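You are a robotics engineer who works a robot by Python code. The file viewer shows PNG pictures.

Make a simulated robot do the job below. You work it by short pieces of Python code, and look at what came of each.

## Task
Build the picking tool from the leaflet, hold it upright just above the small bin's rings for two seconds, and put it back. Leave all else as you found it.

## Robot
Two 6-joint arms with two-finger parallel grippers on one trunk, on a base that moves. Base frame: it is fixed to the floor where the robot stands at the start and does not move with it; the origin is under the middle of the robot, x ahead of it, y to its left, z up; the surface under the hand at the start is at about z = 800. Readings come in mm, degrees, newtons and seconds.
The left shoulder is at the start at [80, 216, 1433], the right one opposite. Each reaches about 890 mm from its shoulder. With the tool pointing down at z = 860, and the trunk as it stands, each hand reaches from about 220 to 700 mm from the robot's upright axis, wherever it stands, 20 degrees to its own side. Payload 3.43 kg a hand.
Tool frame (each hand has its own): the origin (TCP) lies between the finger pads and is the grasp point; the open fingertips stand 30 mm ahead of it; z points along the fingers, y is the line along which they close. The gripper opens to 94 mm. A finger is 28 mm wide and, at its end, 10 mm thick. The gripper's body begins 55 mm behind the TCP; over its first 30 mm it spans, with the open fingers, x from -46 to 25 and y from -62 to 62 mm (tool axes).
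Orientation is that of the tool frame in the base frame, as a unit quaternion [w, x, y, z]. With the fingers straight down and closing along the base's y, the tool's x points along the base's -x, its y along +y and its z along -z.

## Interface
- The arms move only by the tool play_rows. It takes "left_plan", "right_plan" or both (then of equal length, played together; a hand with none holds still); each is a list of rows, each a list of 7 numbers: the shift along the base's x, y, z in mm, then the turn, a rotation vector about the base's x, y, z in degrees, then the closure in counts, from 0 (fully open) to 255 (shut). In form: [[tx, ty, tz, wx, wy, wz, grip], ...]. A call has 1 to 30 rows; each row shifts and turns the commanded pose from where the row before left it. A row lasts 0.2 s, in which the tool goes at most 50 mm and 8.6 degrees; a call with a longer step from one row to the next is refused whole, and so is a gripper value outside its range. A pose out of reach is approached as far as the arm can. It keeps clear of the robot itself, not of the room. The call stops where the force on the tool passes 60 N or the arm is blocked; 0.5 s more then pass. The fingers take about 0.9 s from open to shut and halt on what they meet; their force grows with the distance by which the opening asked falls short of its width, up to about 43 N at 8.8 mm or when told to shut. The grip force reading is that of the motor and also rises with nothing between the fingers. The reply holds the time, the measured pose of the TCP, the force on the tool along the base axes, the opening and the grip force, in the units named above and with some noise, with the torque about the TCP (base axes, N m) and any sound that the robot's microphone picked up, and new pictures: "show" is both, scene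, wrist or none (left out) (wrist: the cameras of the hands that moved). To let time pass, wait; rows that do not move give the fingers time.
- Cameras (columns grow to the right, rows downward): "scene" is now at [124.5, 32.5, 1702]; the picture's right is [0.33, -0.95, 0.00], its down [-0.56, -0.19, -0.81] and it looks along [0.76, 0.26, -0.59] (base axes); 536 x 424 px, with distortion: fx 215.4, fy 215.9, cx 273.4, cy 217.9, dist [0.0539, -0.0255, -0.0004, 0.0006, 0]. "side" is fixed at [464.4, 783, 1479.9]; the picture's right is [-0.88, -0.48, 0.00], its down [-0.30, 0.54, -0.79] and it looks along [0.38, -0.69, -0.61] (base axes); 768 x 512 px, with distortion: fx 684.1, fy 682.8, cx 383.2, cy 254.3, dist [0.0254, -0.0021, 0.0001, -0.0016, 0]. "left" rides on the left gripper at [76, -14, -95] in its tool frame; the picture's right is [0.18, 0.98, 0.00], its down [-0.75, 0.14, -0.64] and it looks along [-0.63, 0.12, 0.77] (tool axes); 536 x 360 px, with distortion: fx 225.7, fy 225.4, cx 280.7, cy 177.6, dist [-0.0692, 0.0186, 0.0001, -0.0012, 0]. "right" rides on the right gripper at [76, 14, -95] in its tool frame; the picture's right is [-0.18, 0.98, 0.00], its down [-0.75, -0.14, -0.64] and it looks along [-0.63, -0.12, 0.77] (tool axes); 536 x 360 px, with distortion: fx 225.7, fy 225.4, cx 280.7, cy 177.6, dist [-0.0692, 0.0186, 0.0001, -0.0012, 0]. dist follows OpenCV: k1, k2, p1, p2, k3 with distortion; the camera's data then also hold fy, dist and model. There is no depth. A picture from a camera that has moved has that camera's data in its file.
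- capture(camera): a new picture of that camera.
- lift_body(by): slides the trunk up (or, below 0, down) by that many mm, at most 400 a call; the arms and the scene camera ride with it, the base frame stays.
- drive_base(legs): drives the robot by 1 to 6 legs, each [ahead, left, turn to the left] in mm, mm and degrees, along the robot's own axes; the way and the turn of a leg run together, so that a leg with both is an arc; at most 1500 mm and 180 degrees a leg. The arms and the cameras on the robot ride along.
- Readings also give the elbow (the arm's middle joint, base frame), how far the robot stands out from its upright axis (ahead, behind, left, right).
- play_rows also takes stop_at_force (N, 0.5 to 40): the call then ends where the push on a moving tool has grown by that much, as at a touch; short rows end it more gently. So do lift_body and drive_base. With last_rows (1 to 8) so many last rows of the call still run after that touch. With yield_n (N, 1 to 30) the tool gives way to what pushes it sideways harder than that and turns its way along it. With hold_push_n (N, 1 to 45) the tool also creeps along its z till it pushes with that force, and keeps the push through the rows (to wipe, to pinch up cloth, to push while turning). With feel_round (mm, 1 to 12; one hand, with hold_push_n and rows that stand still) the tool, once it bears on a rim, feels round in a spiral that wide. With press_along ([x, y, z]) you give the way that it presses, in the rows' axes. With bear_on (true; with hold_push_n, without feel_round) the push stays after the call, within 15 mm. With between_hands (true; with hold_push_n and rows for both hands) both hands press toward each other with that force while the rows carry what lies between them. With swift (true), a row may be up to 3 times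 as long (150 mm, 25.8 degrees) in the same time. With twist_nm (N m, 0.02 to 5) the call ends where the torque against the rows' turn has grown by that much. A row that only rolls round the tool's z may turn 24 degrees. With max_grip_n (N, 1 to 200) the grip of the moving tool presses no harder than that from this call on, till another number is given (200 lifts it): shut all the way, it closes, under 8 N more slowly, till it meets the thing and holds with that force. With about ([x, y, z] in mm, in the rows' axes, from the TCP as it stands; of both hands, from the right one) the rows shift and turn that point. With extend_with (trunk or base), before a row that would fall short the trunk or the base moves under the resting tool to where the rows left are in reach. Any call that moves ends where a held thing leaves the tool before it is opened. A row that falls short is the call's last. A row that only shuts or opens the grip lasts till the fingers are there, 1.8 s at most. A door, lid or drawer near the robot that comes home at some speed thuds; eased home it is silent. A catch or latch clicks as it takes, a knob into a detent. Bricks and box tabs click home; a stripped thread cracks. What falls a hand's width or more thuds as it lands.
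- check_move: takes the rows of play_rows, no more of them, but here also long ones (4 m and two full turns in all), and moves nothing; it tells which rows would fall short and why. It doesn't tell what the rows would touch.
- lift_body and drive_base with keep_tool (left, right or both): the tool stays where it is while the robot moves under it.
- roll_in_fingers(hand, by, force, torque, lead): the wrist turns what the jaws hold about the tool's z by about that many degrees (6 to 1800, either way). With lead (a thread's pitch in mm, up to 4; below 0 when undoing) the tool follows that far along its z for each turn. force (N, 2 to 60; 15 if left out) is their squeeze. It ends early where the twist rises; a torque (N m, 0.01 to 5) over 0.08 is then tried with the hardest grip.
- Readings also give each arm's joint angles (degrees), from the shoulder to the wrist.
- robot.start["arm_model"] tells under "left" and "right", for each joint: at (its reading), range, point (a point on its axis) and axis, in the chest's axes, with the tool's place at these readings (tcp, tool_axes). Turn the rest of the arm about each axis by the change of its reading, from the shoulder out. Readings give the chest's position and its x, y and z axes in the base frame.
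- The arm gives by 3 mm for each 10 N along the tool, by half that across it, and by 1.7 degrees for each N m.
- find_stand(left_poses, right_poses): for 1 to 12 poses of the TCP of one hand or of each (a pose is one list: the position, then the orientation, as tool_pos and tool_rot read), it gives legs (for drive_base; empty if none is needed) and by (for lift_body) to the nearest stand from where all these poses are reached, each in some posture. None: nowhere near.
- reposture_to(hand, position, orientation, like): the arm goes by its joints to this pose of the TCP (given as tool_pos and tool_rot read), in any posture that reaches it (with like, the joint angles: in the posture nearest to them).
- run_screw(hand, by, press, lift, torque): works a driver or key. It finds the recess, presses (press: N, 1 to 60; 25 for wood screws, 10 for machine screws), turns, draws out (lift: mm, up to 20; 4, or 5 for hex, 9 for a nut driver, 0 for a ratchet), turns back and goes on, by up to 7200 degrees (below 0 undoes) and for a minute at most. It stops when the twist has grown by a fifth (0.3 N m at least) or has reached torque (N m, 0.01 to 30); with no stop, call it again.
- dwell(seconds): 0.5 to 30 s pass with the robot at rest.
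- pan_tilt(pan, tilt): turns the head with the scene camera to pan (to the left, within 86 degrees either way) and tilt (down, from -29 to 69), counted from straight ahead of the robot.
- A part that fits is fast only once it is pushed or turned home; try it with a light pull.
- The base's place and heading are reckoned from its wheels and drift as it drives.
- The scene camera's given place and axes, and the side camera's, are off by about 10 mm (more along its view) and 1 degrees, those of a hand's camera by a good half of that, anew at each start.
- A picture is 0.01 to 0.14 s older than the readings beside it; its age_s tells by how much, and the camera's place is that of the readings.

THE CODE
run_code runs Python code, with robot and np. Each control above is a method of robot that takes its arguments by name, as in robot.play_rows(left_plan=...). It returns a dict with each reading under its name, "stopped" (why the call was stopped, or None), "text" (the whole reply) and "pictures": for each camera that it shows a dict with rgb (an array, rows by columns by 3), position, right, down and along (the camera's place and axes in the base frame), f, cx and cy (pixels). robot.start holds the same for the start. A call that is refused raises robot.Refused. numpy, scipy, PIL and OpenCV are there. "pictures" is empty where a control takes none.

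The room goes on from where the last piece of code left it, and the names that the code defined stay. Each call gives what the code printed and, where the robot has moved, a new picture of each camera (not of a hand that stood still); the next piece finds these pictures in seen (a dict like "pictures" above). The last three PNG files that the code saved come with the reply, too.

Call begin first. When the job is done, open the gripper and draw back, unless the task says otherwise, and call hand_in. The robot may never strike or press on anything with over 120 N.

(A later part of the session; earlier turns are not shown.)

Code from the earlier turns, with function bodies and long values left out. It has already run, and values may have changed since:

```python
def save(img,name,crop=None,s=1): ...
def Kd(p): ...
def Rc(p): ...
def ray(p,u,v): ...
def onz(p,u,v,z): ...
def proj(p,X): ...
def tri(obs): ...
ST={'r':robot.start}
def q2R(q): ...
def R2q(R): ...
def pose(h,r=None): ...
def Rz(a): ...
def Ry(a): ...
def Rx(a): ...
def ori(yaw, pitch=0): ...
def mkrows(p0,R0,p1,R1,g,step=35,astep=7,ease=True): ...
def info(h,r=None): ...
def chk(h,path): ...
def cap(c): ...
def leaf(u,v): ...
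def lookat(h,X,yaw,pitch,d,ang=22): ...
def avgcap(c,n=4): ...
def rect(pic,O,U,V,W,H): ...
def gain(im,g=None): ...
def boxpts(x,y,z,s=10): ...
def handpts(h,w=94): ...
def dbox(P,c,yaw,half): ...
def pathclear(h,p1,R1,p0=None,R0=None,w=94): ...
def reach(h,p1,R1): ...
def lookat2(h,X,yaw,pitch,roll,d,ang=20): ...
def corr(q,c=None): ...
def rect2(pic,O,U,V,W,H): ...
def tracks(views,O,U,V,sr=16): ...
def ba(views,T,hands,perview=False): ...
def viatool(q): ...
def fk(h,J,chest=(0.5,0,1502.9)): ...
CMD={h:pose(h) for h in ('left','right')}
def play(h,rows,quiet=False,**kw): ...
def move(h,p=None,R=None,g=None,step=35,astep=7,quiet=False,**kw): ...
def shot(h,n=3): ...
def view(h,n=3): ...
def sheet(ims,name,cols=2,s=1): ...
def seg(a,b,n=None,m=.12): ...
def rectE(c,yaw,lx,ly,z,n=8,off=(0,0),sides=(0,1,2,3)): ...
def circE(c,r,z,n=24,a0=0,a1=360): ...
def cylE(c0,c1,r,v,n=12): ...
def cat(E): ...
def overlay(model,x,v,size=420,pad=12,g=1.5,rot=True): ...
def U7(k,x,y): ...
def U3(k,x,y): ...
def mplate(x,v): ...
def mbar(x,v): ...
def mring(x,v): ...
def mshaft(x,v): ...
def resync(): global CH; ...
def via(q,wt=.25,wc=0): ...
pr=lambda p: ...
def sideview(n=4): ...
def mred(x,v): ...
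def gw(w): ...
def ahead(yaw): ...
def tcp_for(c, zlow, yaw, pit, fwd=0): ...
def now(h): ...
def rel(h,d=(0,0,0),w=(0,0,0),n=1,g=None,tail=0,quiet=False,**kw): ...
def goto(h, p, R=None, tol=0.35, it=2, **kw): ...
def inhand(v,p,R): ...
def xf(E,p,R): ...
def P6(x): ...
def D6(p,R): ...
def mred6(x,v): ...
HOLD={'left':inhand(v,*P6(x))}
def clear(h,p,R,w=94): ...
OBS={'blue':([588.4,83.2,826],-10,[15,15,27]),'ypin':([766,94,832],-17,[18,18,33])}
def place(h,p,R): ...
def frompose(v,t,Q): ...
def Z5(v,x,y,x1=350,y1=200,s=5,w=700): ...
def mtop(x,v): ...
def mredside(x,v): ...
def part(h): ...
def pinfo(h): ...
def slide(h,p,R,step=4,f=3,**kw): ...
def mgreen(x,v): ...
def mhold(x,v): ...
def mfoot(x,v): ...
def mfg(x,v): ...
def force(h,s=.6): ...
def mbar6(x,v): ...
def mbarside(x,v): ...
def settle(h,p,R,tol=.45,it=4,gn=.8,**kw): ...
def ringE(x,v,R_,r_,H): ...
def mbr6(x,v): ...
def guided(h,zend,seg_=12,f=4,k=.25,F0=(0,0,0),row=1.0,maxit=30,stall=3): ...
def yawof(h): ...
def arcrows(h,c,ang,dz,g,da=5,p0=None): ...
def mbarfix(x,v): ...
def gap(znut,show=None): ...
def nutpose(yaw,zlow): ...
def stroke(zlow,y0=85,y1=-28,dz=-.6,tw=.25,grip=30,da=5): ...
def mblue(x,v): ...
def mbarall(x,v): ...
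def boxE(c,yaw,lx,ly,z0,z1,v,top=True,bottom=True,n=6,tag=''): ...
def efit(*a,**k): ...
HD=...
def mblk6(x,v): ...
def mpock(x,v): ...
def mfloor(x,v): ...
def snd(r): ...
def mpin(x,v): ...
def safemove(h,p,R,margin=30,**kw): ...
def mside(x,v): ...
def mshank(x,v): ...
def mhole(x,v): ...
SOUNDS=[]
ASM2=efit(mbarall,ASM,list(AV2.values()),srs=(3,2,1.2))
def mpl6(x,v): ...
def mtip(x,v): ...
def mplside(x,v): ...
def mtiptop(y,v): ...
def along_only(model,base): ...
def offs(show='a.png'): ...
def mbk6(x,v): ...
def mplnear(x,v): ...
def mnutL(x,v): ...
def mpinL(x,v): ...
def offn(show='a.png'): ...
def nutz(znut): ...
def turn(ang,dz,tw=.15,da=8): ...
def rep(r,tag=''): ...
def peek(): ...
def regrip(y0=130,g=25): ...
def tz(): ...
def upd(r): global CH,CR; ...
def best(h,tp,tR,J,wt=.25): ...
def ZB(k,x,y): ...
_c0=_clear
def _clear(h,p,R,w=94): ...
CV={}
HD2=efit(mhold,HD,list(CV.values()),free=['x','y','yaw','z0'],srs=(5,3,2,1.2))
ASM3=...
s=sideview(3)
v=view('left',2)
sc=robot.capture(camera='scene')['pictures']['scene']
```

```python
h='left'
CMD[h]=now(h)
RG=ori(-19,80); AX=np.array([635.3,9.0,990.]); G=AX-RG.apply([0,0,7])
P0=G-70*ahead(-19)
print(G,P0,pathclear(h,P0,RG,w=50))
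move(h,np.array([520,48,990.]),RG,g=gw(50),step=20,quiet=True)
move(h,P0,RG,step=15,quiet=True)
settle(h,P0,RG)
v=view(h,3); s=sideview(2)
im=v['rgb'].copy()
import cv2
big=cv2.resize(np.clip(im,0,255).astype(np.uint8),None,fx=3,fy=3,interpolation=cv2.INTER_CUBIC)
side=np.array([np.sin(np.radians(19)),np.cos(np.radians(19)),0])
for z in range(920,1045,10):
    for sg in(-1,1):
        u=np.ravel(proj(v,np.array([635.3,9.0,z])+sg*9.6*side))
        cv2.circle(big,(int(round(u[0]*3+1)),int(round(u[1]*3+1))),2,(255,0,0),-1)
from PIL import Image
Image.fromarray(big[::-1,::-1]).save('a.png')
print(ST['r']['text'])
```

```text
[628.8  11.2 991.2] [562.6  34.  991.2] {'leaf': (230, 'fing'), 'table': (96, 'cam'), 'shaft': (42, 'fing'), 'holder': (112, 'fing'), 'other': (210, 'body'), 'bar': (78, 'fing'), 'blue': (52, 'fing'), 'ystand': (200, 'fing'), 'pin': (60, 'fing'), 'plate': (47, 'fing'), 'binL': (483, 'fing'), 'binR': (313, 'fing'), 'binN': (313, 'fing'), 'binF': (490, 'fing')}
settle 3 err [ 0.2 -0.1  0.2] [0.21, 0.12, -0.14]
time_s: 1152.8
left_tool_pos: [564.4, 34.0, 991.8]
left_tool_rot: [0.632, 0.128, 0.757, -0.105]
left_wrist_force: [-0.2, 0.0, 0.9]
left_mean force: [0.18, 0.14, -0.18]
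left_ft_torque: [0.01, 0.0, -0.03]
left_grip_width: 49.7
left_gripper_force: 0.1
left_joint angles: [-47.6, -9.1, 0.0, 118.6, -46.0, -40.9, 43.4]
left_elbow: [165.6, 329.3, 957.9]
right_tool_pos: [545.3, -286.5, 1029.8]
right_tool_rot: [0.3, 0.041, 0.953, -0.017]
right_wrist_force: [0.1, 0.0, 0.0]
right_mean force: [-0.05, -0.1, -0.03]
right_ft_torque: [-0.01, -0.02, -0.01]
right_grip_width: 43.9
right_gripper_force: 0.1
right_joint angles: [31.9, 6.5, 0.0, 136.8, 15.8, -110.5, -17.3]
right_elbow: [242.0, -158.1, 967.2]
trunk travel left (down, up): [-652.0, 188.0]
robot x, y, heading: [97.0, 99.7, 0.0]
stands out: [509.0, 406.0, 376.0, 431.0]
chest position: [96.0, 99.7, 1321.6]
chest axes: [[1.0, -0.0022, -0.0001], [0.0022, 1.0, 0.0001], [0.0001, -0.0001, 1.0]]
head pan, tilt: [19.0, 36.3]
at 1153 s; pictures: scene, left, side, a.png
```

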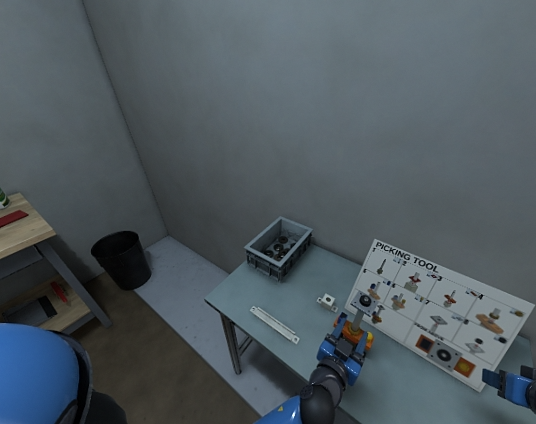

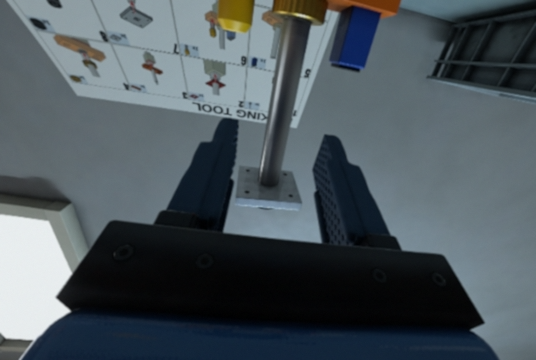

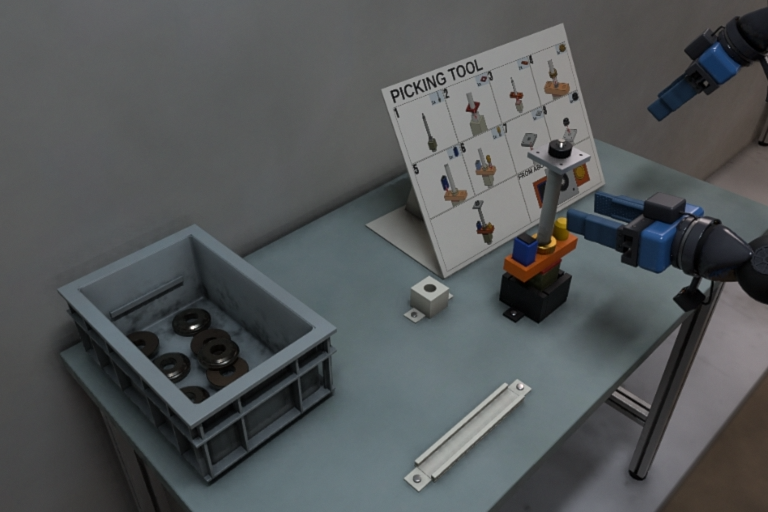

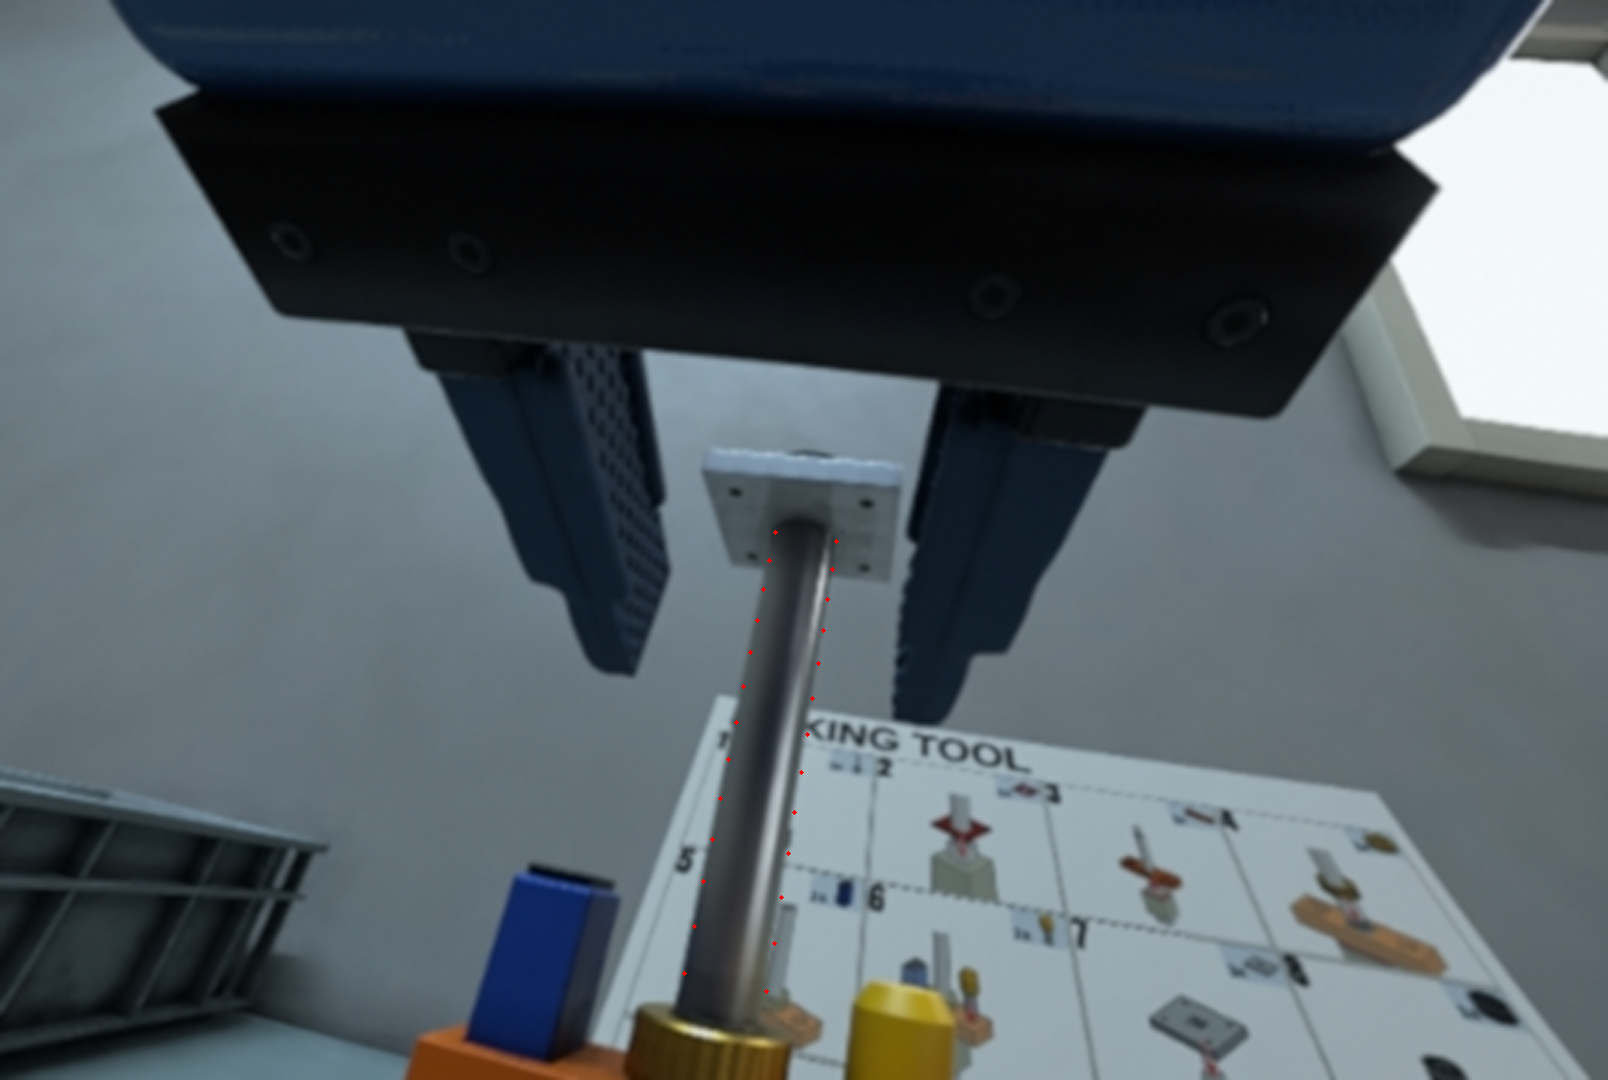

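```python
F00=force(h,1.0); T00=ST['r'][h+'_ft_torque']; print(F00,T00)
r=rel(h,70*ahead(-19),n=14,tail=1,stop_at_force=4,quiet=True); print(r['stopped'])
settle(h,G,RG)
print(force(h))
rel(h,g=gw(26),n=1,tail=1,quiet=True)
v=view(h,2)
big=cv2.resize(np.clip(v['rgb'],0,255).astype(np.uint8),None,fx=3,fy=3,interpolation=cv2.INTER_CUBIC)
for z in range(940,1045,10):
    for sg in(-1,1):
        u=np.ravel(proj(v,np.array([635.3,9.0,z])+sg*9.6*side))
        cv2.circle(big,(int(round(u[0]*3+1)),int(round(u[1]*3+1))),2,(255,0,0),-1)
Image.fromarray(big[::-1,::-1]).save('a.png')
print(force(h),ST['r'][h+'_grip_width'])
```

```text
[ 0.  -0.1  0. ] [-0.04, -0.03, -0.01]
None
settle 3 err [ 0.2 -0.4  0.1] [-0.28, 0.12, 0.26]
[ 0.1 -0.3 -0.2]
[-0.1  0.5 -0.1] 25.9
at 1163 s; pictures: scene, left, side, a.png
```

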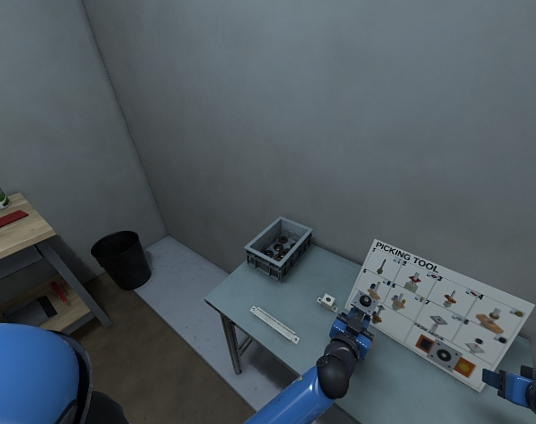

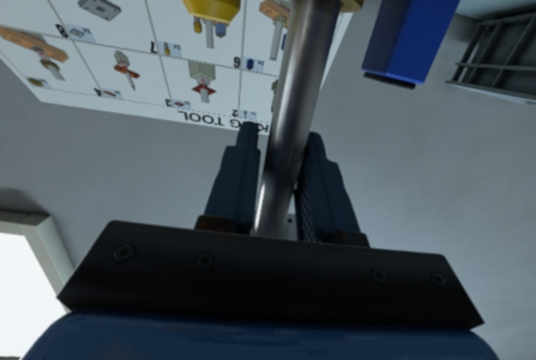

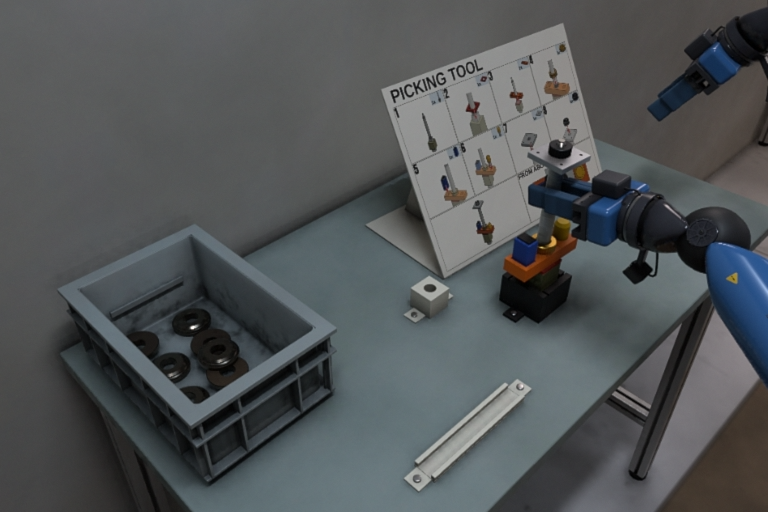

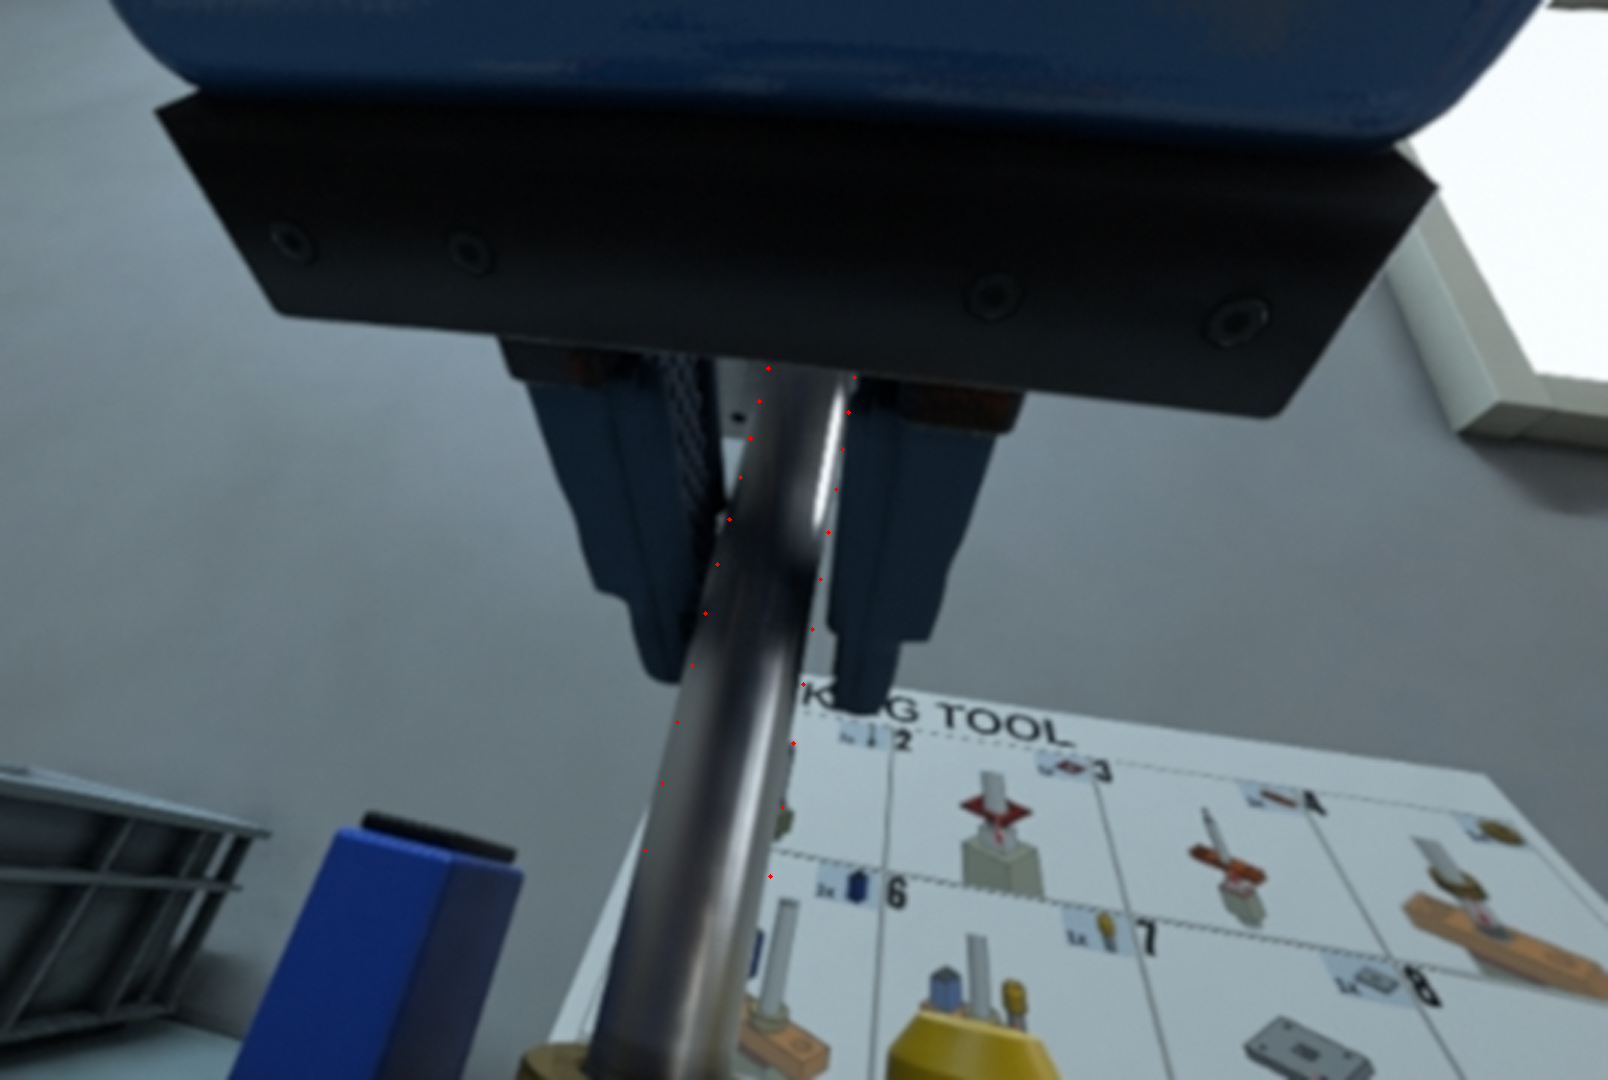

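```python
rel(h,0.9*side,n=1,tail=1,quiet=True)
rel(h,g=255,n=1,tail=3,max_grip_n=12,quiet=True)
print(force(h),ST['r'][h+'_grip_width'],ST['r'][h+'_gripper_force'],ST['r'][h+'_ft_torque'],now(h)[0])
rel(h,g=255,n=1,tail=3,max_grip_n=200,quiet=True)
print(force(h),ST['r'][h+'_grip_width'],ST['r'][h+'_gripper_force'],ST['r'][h+'_ft_torque'],now(h)[0])
GRIP0=now(h); GRIPRAW0=pose(h); CMD0=CMD[h]
v0=view(h,3); s0=sideview(4)
for i in range(3):
    r=rel(h,(0,0,3),n=3,tail=1,stop_at_force=25,quiet=True)
    print(r['stopped'],force(h),ST['r'][h+'_grip_width'],ST['r'][h+'_ft_torque'],now(h)[0])
print(SOUNDS[-3:])
```

```text
[0.2 0.7 1.2] 22.9 12.3 [-0.02, -0.02, 0.0] [630.2  11.1 991.9]
[0.3 1.  1.4] 22.4 40.9 [-0.08, -0.02, 0.01] [630.2  11.1 991.9]
None [ 0.2  0.9 -5.2] 22.4 [0.09, 0.07, 0.01] [628.9  11.4 991.4]
None [ 0.1 -0.5 -8.8] 22.4 [-0.06, 0.06, 0.01] [629.4  11.6 994.9]
None [ 0.2 -0.4 -9.3] 22.4 [-0.01, 0.01, 0.0] [628.1  11.1 999.9]
[]
at 1174 s; pictures: scene, left, side
```

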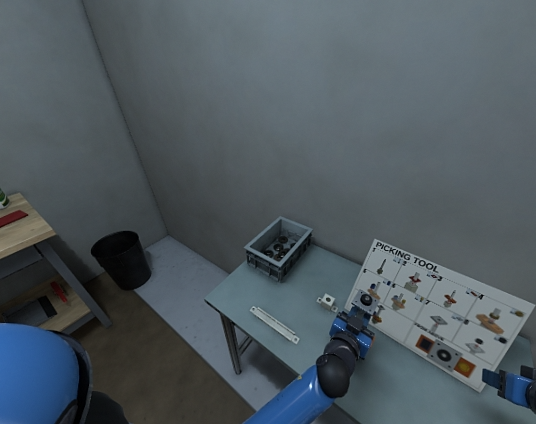

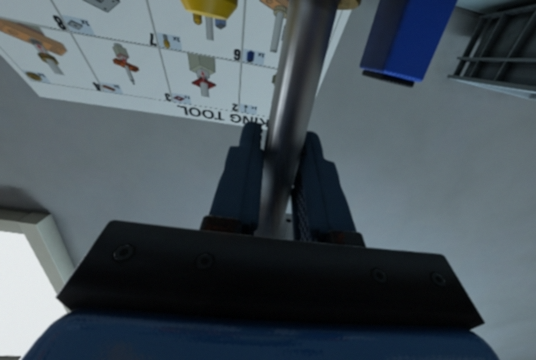

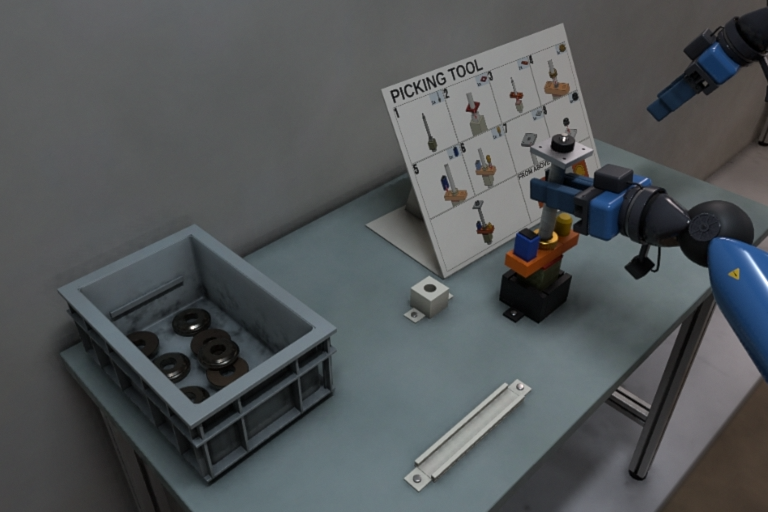

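```python
for d in (15,20,25):
    r=rel(h,(0,0,d),n=int(d/2.5),tail=1,stop_at_force=8,quiet=True)
    print(r['stopped'],force(h),ST['r'][h+'_grip_width'],ST['r'][h+'_ft_torque'],now(h)[0])
    if r['stopped']: break
s=sideview(4); v=view(h,3)
save(s['rgb'],'a.png',(440,60,680,340),4)
d=np.abs(v['rgb'].astype(float)-v0['rgb'].astype(float))
save(np.clip(0.5*v['rgb']+0.5*v0['rgb'],0,255)[::-1,::-1],'b.png',None,2)
```

```text
None [ 0.   0.3 -9.6] 22.4 [0.03, 0.08, 0.0] [ 628.6   10.7 1014.6]
None [ 0.1 -0.1 -9.5] 22.4 [-0.01, 0.09, -0.01] [ 628.5   10.8 1035.7]
None [ 0.2  0.1 -9. ] 22.4 [0.02, 0.07, 0.0] [ 628.9   10.5 1061.2]
Traceback (most recent call last):
  File "code108", line 8, in <module>
    save(np.clip(0.5*v['rgb']+0.5*v0['rgb'],0,255)[::-1,::-1],'b.png',None,2)
    ~~~~^^^^^^^^^^^^^^^^^^^^^^^^^^^^^^^^^^^^^^^^^^^^^^^^^^^^^^^^^^^^^^^^^^^^^
  File "code1", line 11, in save
    Image.fromarray(img).save(name)
    ~~~~~~~~~~~~~~~^^^^^
TypeError: Cannot handle this data type: (1, 1, 3), <f8
at 1182 s; pictures: scene, left, side, a.png
```

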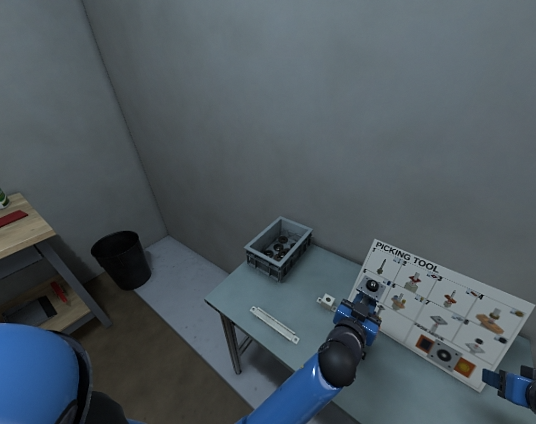

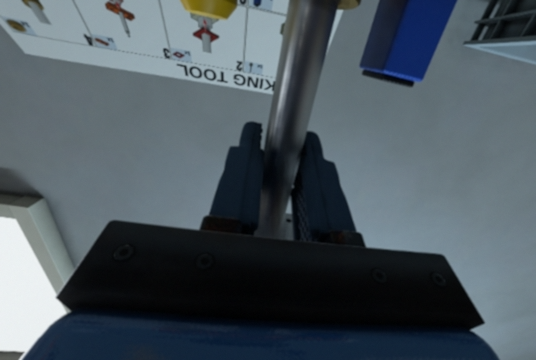

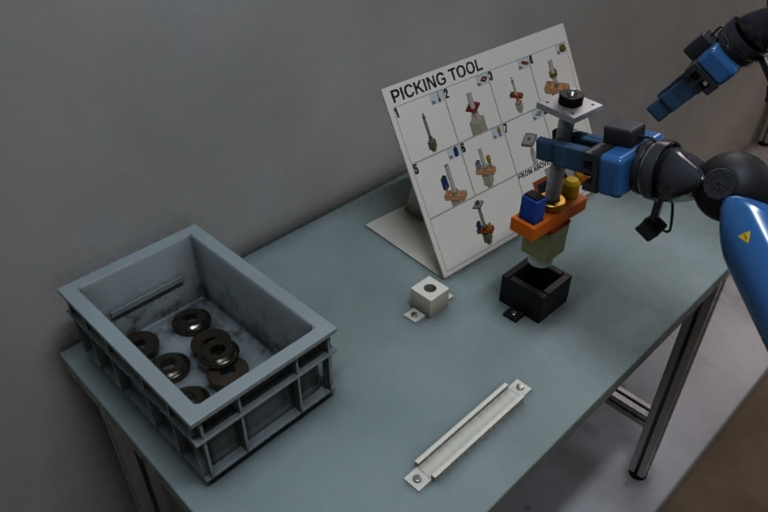

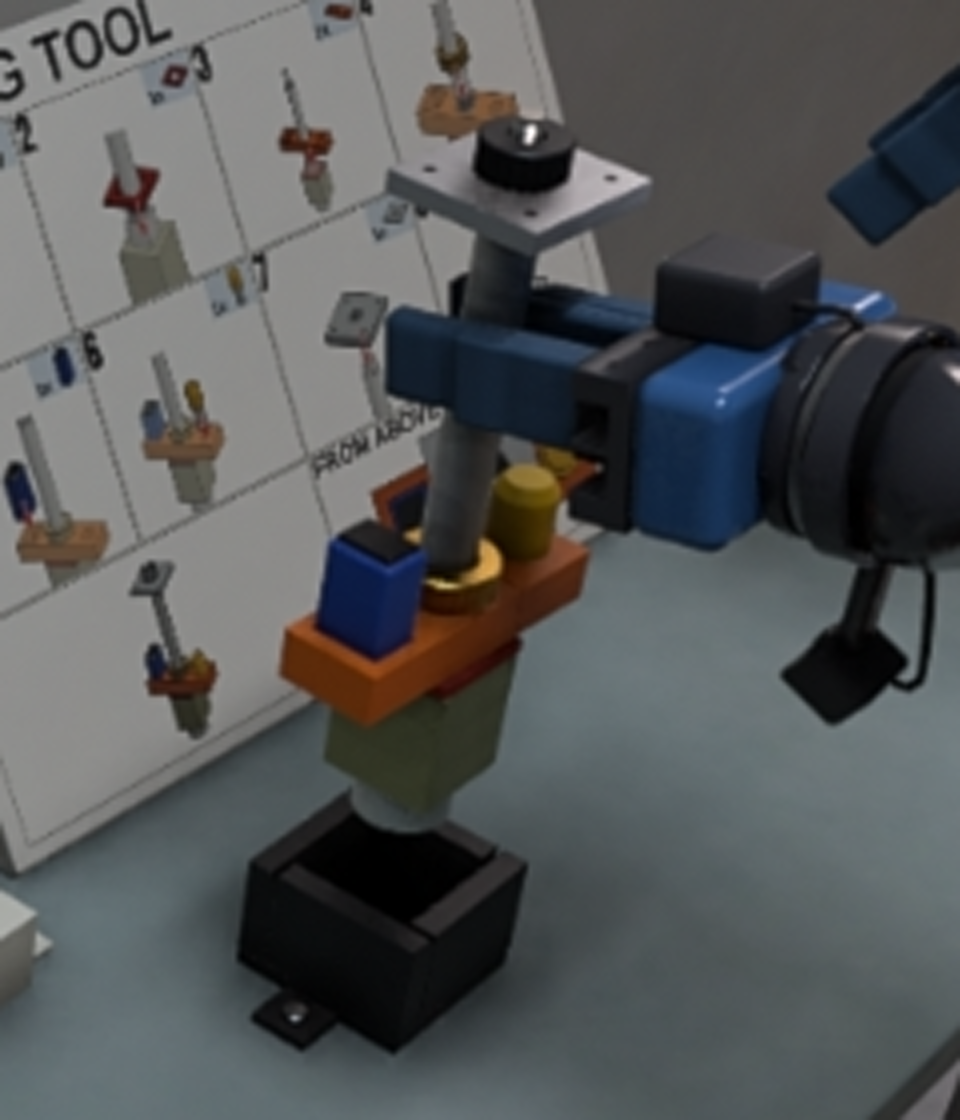

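```python
v1=v
r=rel(h,(0,0,90),n=9,tail=2,quiet=True); print(r['stopped'],force(h),now(h)[0])
s=sideview(5); v=view(h,3)
def u8(a): return np.clip(a,0,255).astype(np.uint8)
# slip check
def shift(a,b,box):
    x0,y0,x1,y1=box
    A=a['rgb'][y0:y1,x0:x1].astype(np.float32);B=b['rgb'][y0:y1,x0:x1].astype(np.float32)
    f=lambda I:np.clip((I[...,2]-I[...,0])/(I.sum(2)+30)-0.12,0,.2)
    A,B=f(A),f(B)
    def cen(M):
        yy,xx=np.mgrid[:M.shape[0],:M.shape[1]]; return (M.sum()/.2,(M*xx).sum()/M.sum(),(M*yy).sum()/M.sum())
    return np.round(cen(A),2),np.round(cen(B),2)
print(shift(v0,v1,(350,0,450,100)),shift(v0,v,(350,0,450,100)))
p,R=now(h); dz=p[2]-GRIP0[0][2]; print(dz,p,(R*GRIP0[1].inv()).as_rotvec(degrees=True))
ax=p+R.apply(GRIP0[1].inv().apply(np.array([635.3,9.3,990])-GRIP0[0])); print(ax)
S=5; x0,y0,x1,y1=480,0,680,240
big=cv2.resize(u8(s['rgb'][y0:y1,x0:x1]*1.4),None,fx=S,fy=S,interpolation=cv2.INTER_CUBIC)
def dot(X,c=(255,0,0),rad=1,vv=None):
    u=np.ravel(proj(s if vv is None else vv,np.array(X,float))); cv2.circle(big,(int(round((u[0]-x0+.5)*S-.5)),int(round((u[1]-y0+.5)*S-.5))),rad,c,-1)
c0=ax[:2]+[2,0]
for a in np.radians(np.arange(0,360,15)):
    dot([c0[0]+17*np.cos(a),c0[1]+17*np.sin(a),800+dz],(255,0,0))
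for z in(820,876):
  for i in(-1,1):
    for j in(-1,1):
        dot(np.r_[c0,z+dz]+Rz(70.7).apply([22*i,22*j,0]),(0,255,255),2)
for z in(880,900):
  for i in(-1,1):
    for j in(-1,1):
        dot(np.r_[c0,z+dz]+Rz(70.7).apply([58*i,19*j,0]),(255,255,0),2)
for i in(-1,1):
    for j in(-1,1):
        dot(np.r_[c0,1050+dz]+Rz(70.7).apply([28*i,28*j,0]),(255,255,0),2)
Image.fromarray(big).save('a.png')
sheet([u8(v0['rgb'])[::-1,::-1],u8(v['rgb'])[::-1,::-1]],'b.png',2,1.5)
```

```text
None [-0.  -0.6 -9.4] [ 629.1   10.5 1151.1]
(array([4374.8,   61.4,   39.5]), array([4316.1,   60.8,   39.3])) (array([4374.8,   61.4,   39.5]), array([4421.4,   59.8,   40. ]))
159.22297415904654 [ 629.2   10.4 1151.1] [ 0.4  0.1 -0. ]
[ 634.2    8.6 1149.2]
at 1185 s; pictures: scene, left, side, a.png, b.png
```

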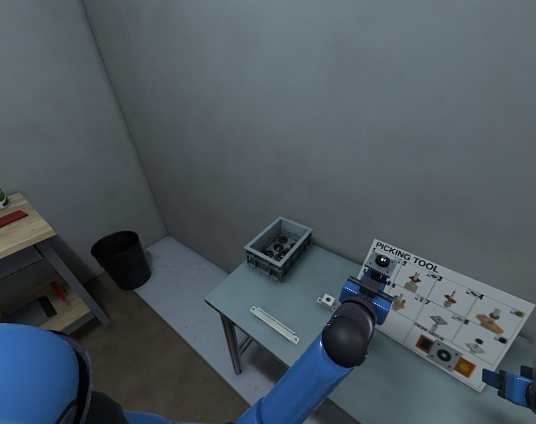

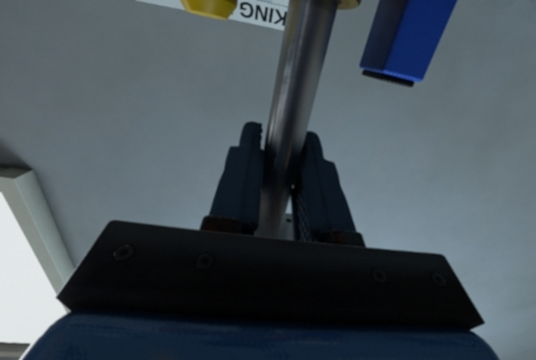

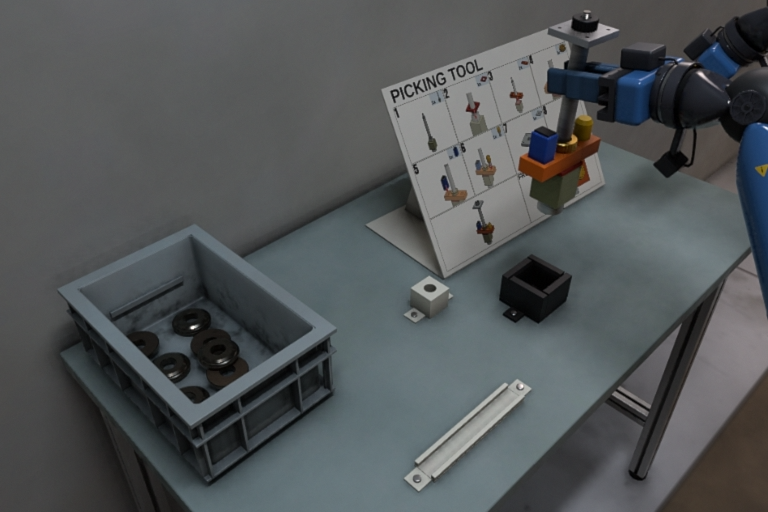

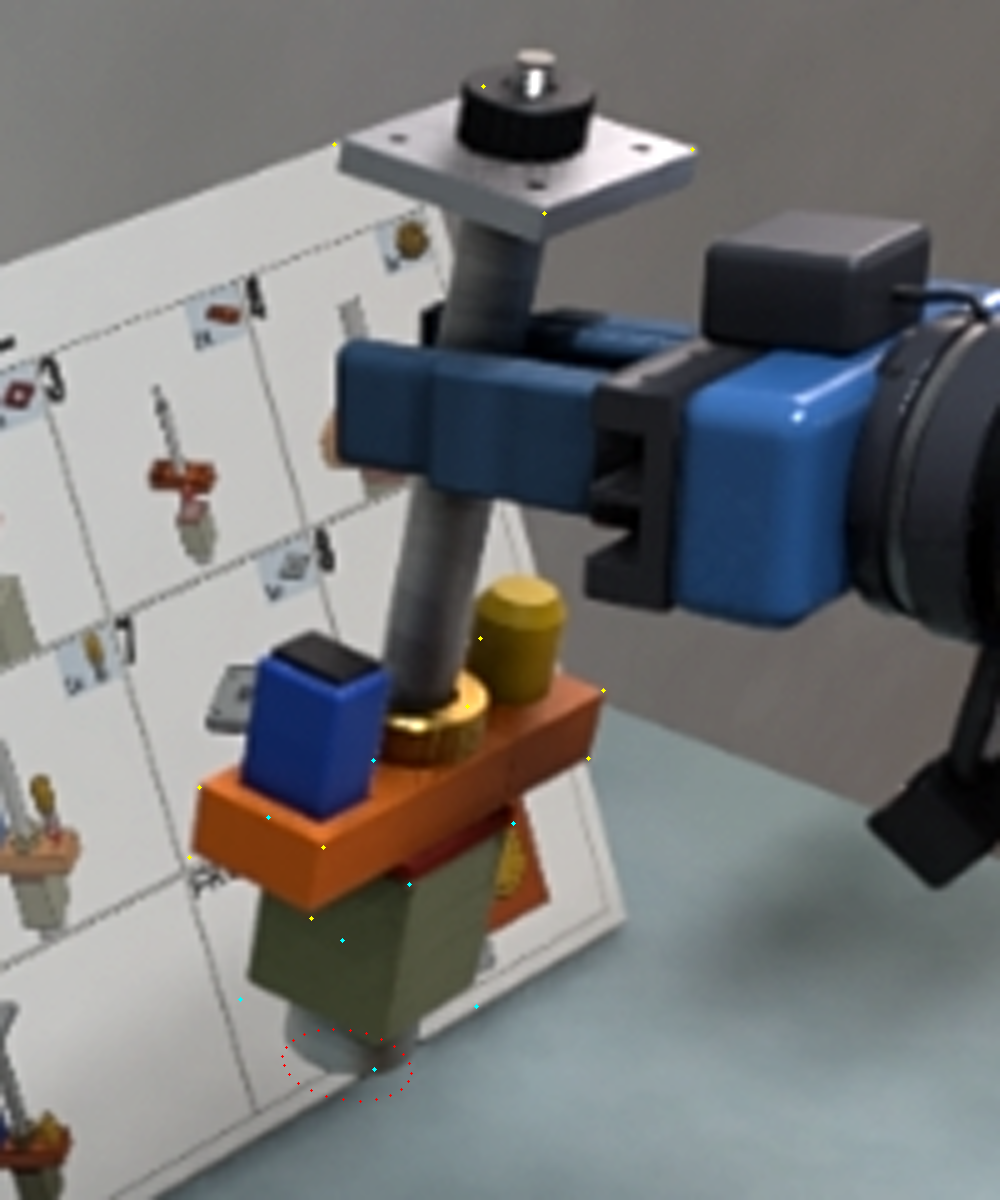

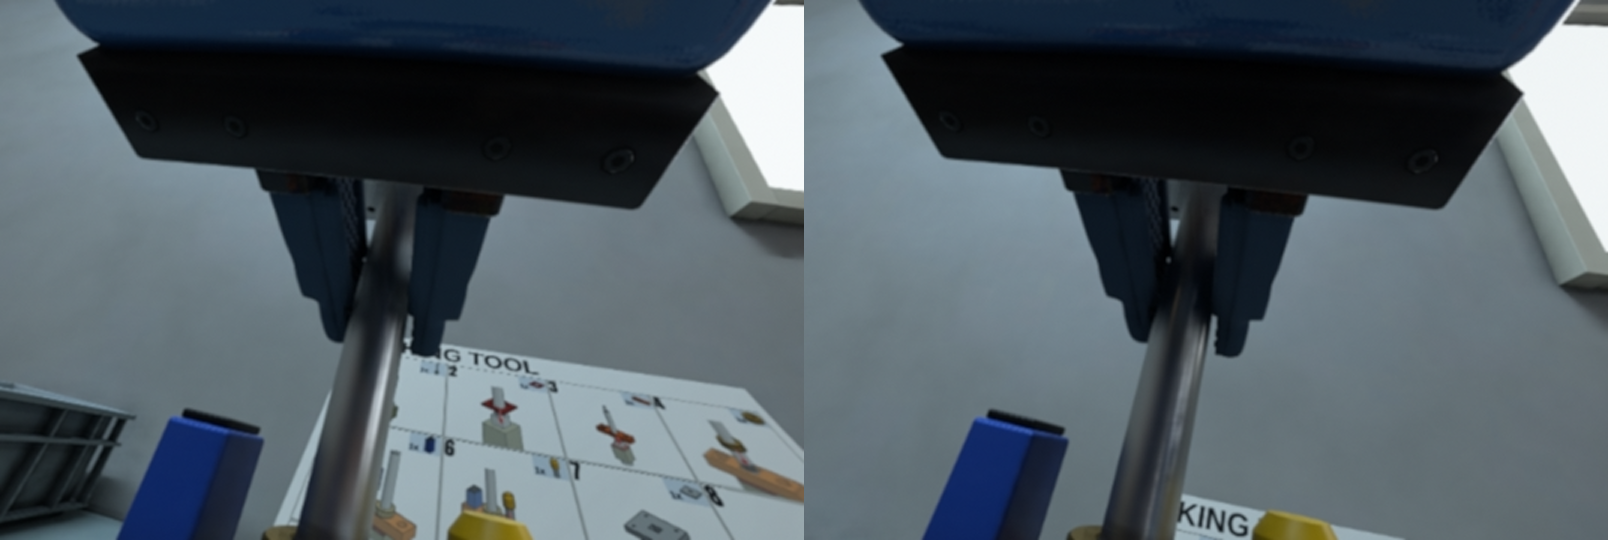

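```python
HOLD[h]=(GRIP0[1].inv().apply(np.array([635.3,9.3,808.])-GRIP0[0]), GRIP0[1].inv()*Rz(70.7))
print(part(h)[0],part(h)[1].as_euler('zyx',degrees=True))
RB=Rz(73.7)
W=[place(h,[690,200,972],RB),place(h,[830,335,972],RB),place(h,[961,345,972],RB),place(h,[961,345,843],RB)]
chk(h,W)
CMDOFF=(CMD[h][0]-now(h)[0]); print('cmd offset',CMDOFF)
for p,R in W[:3]:
    r=move(h,p,R,step=16,astep=2,quiet=True)
    print(r['stopped'],part(h)[0],part(h)[1].as_euler('zyx',degrees=True).round(2),ST['r'][h+'_grip_width'],ST['r'][h+'_wrist_force'])
    if r['stopped']: break
print(force(h)); print(ST['r']['text'])
```

```text
[634.1   9.7 967.2] [70.7  0.1  0.4]
every row is in reach
cmd offset [-0.5  0.  -1.1]
None [689.4 198.7 972.6] [74.1  0.4  0.1] 22.4 [0.1, 0.2, -9.7]
None [829.5 333.4 971.5] [74.1  0.5  0.1] 22.4 [0.3, -0.2, -8.9]
None [961.9 343.7 973. ] [74.1  0.4  0.2] 22.4 [-0.2, 0.3, -9.2]
[-0.   0.3 -9. ]
time_s: 1196.7
left_tool_pos: [959.0, 345.1, 1157.0]
left_tool_rot: [0.634, 0.101, 0.761, -0.088]
left_wrist_force: [-0.6, -0.7, -8.5]
left_mean force: [-0.01, 0.34, -9.04]
left_ft_torque: [-0.02, 0.01, -0.02]
left_grip_width: 22.4
left_gripper_force: 40.6
left_joint angles: [8.3, 46.2, 0.0, 68.5, 36.3, -41.9, -32.8]
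left_elbow: [458.2, 355.1, 1097.1]
right_tool_pos: [547.0, -285.8, 1029.3]
right_tool_rot: [0.299, 0.04, 0.953, -0.016]
right_wrist_force: [0.3, -0.2, -0.2]
right_mean force: [0.27, 0.18, 0.15]
right_ft_torque: [-0.01, 0.0, 0.06]
right_grip_width: 43.9
right_gripper_force: 0.0
right_joint angles: [31.9, 6.5, 0.0, 136.8, 15.8, -110.5, -17.3]
right_elbow: [242.0, -158.1, 967.2]
trunk travel left (down, up): [-652.0, 188.0]
robot x, y, heading: [97.0, 99.7, 0.0]
stands out: [898.0, 406.0, 376.0, 430.0]
chest position: [99.1, 98.2, 1321.6]
chest axes: [[1.0, -0.0022, -0.0018], [0.0022, 1.0, -0.0004], [0.0018, 0.0004, 1.0]]
head pan, tilt: [19.0, 36.3]
at 1197 s; pictures: scene, left, side
```

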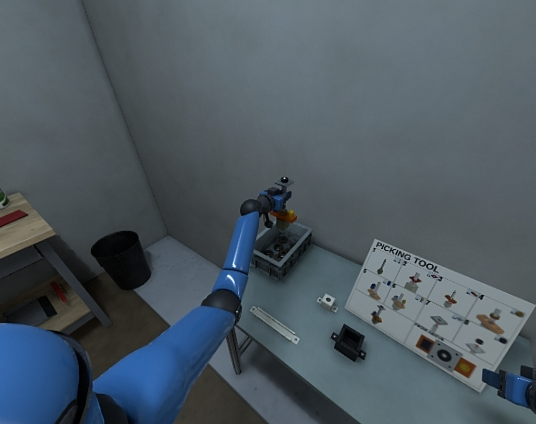

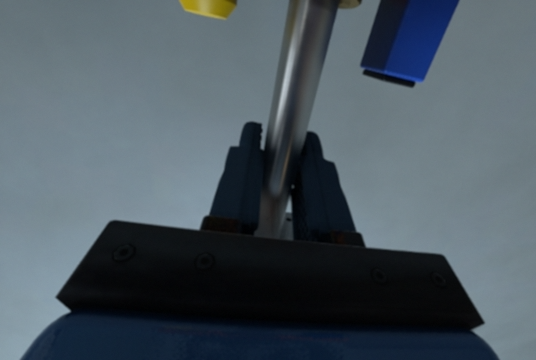

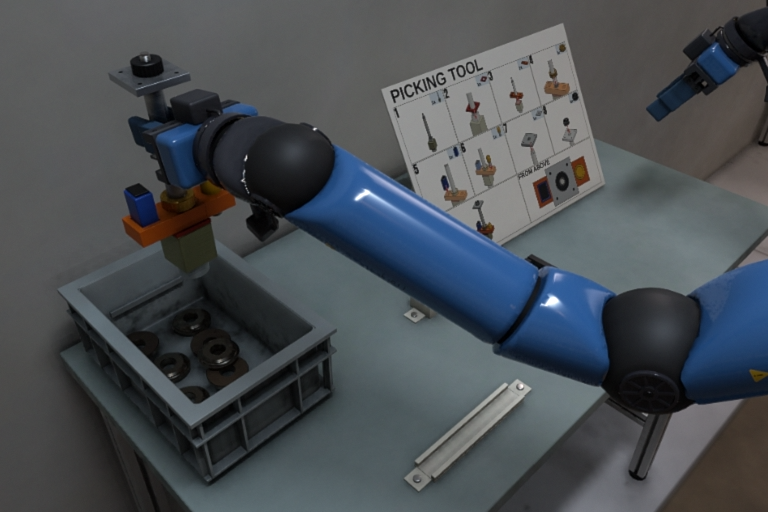

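```python
sB0=sideview(4)
def ovl(s,name,box=(40,40,380,480),S=3,g=1.5):
    global big,x0,y0
    x0,y0,x1,y1=box
    big=cv2.resize(u8(s['rgb'][y0:y1,x0:x1]*g),None,fx=S,fy=S,interpolation=cv2.INTER_CUBIC)
    def dot(X,c=(255,0,0),rad=1):
        u=np.ravel(proj(s,np.array(X,float)+[2,0,0])); cv2.circle(big,(int(round((u[0]-x0+.5)*S-.5)),int(round((u[1]-y0+.5)*S-.5))),rad,c,-1)
    p,R=part(h)
    for a in np.radians(np.arange(0,360,15)):
        dot(p+R.apply([17*np.cos(a),17*np.sin(a),0]))
        dot([p[0]+17*np.cos(a),p[1]+17*np.sin(a),831],(0,255,0))
    for i in(-1,1):
        for j in(-1,1):
            dot(p+R.apply([22*i,22*j,20]),(0,255,255),2)
            dot(p+R.apply([58*i,19*j,92]),(255,255,0),2)
            dot(p+R.apply([28*i,28*j,242]),(255,255,0),2)
            dot(np.array([962.3,355.3,918])+Rz(-16.3).apply([129.5*i,81.5*j,0]),(255,0,255),2)
    Image.fromarray(big).save(name)
ovl(sB0,'a.png')
rel(h,(0,2,0),n=1,quiet=True)
for d in (45,45):
    r=rel(h,(0,0,-d),n=15,tail=1,stop_at_force=3,quiet=True)
    print(r['stopped'],force(h),part(h)[0],part(h)[1].as_euler('zyx',degrees=True).round(2),ST['r']['left_elbow'])
    if r['stopped']: break
s=sideview(4); ovl(s,'b.png')
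```

```text
None [-0.1  0.2 -9.5] [961.1 346.3 928. ] [74.1  0.4  0.1] [451.5, 354.3, 1086.2]
None [ 0.2  0.2 -9.3] [959.6 347.1 881.9] [74.1  0.5  0.2] [443.4, 354.5, 1076.1]
at 1206 s; pictures: scene, left, side, a.png, b.png
```

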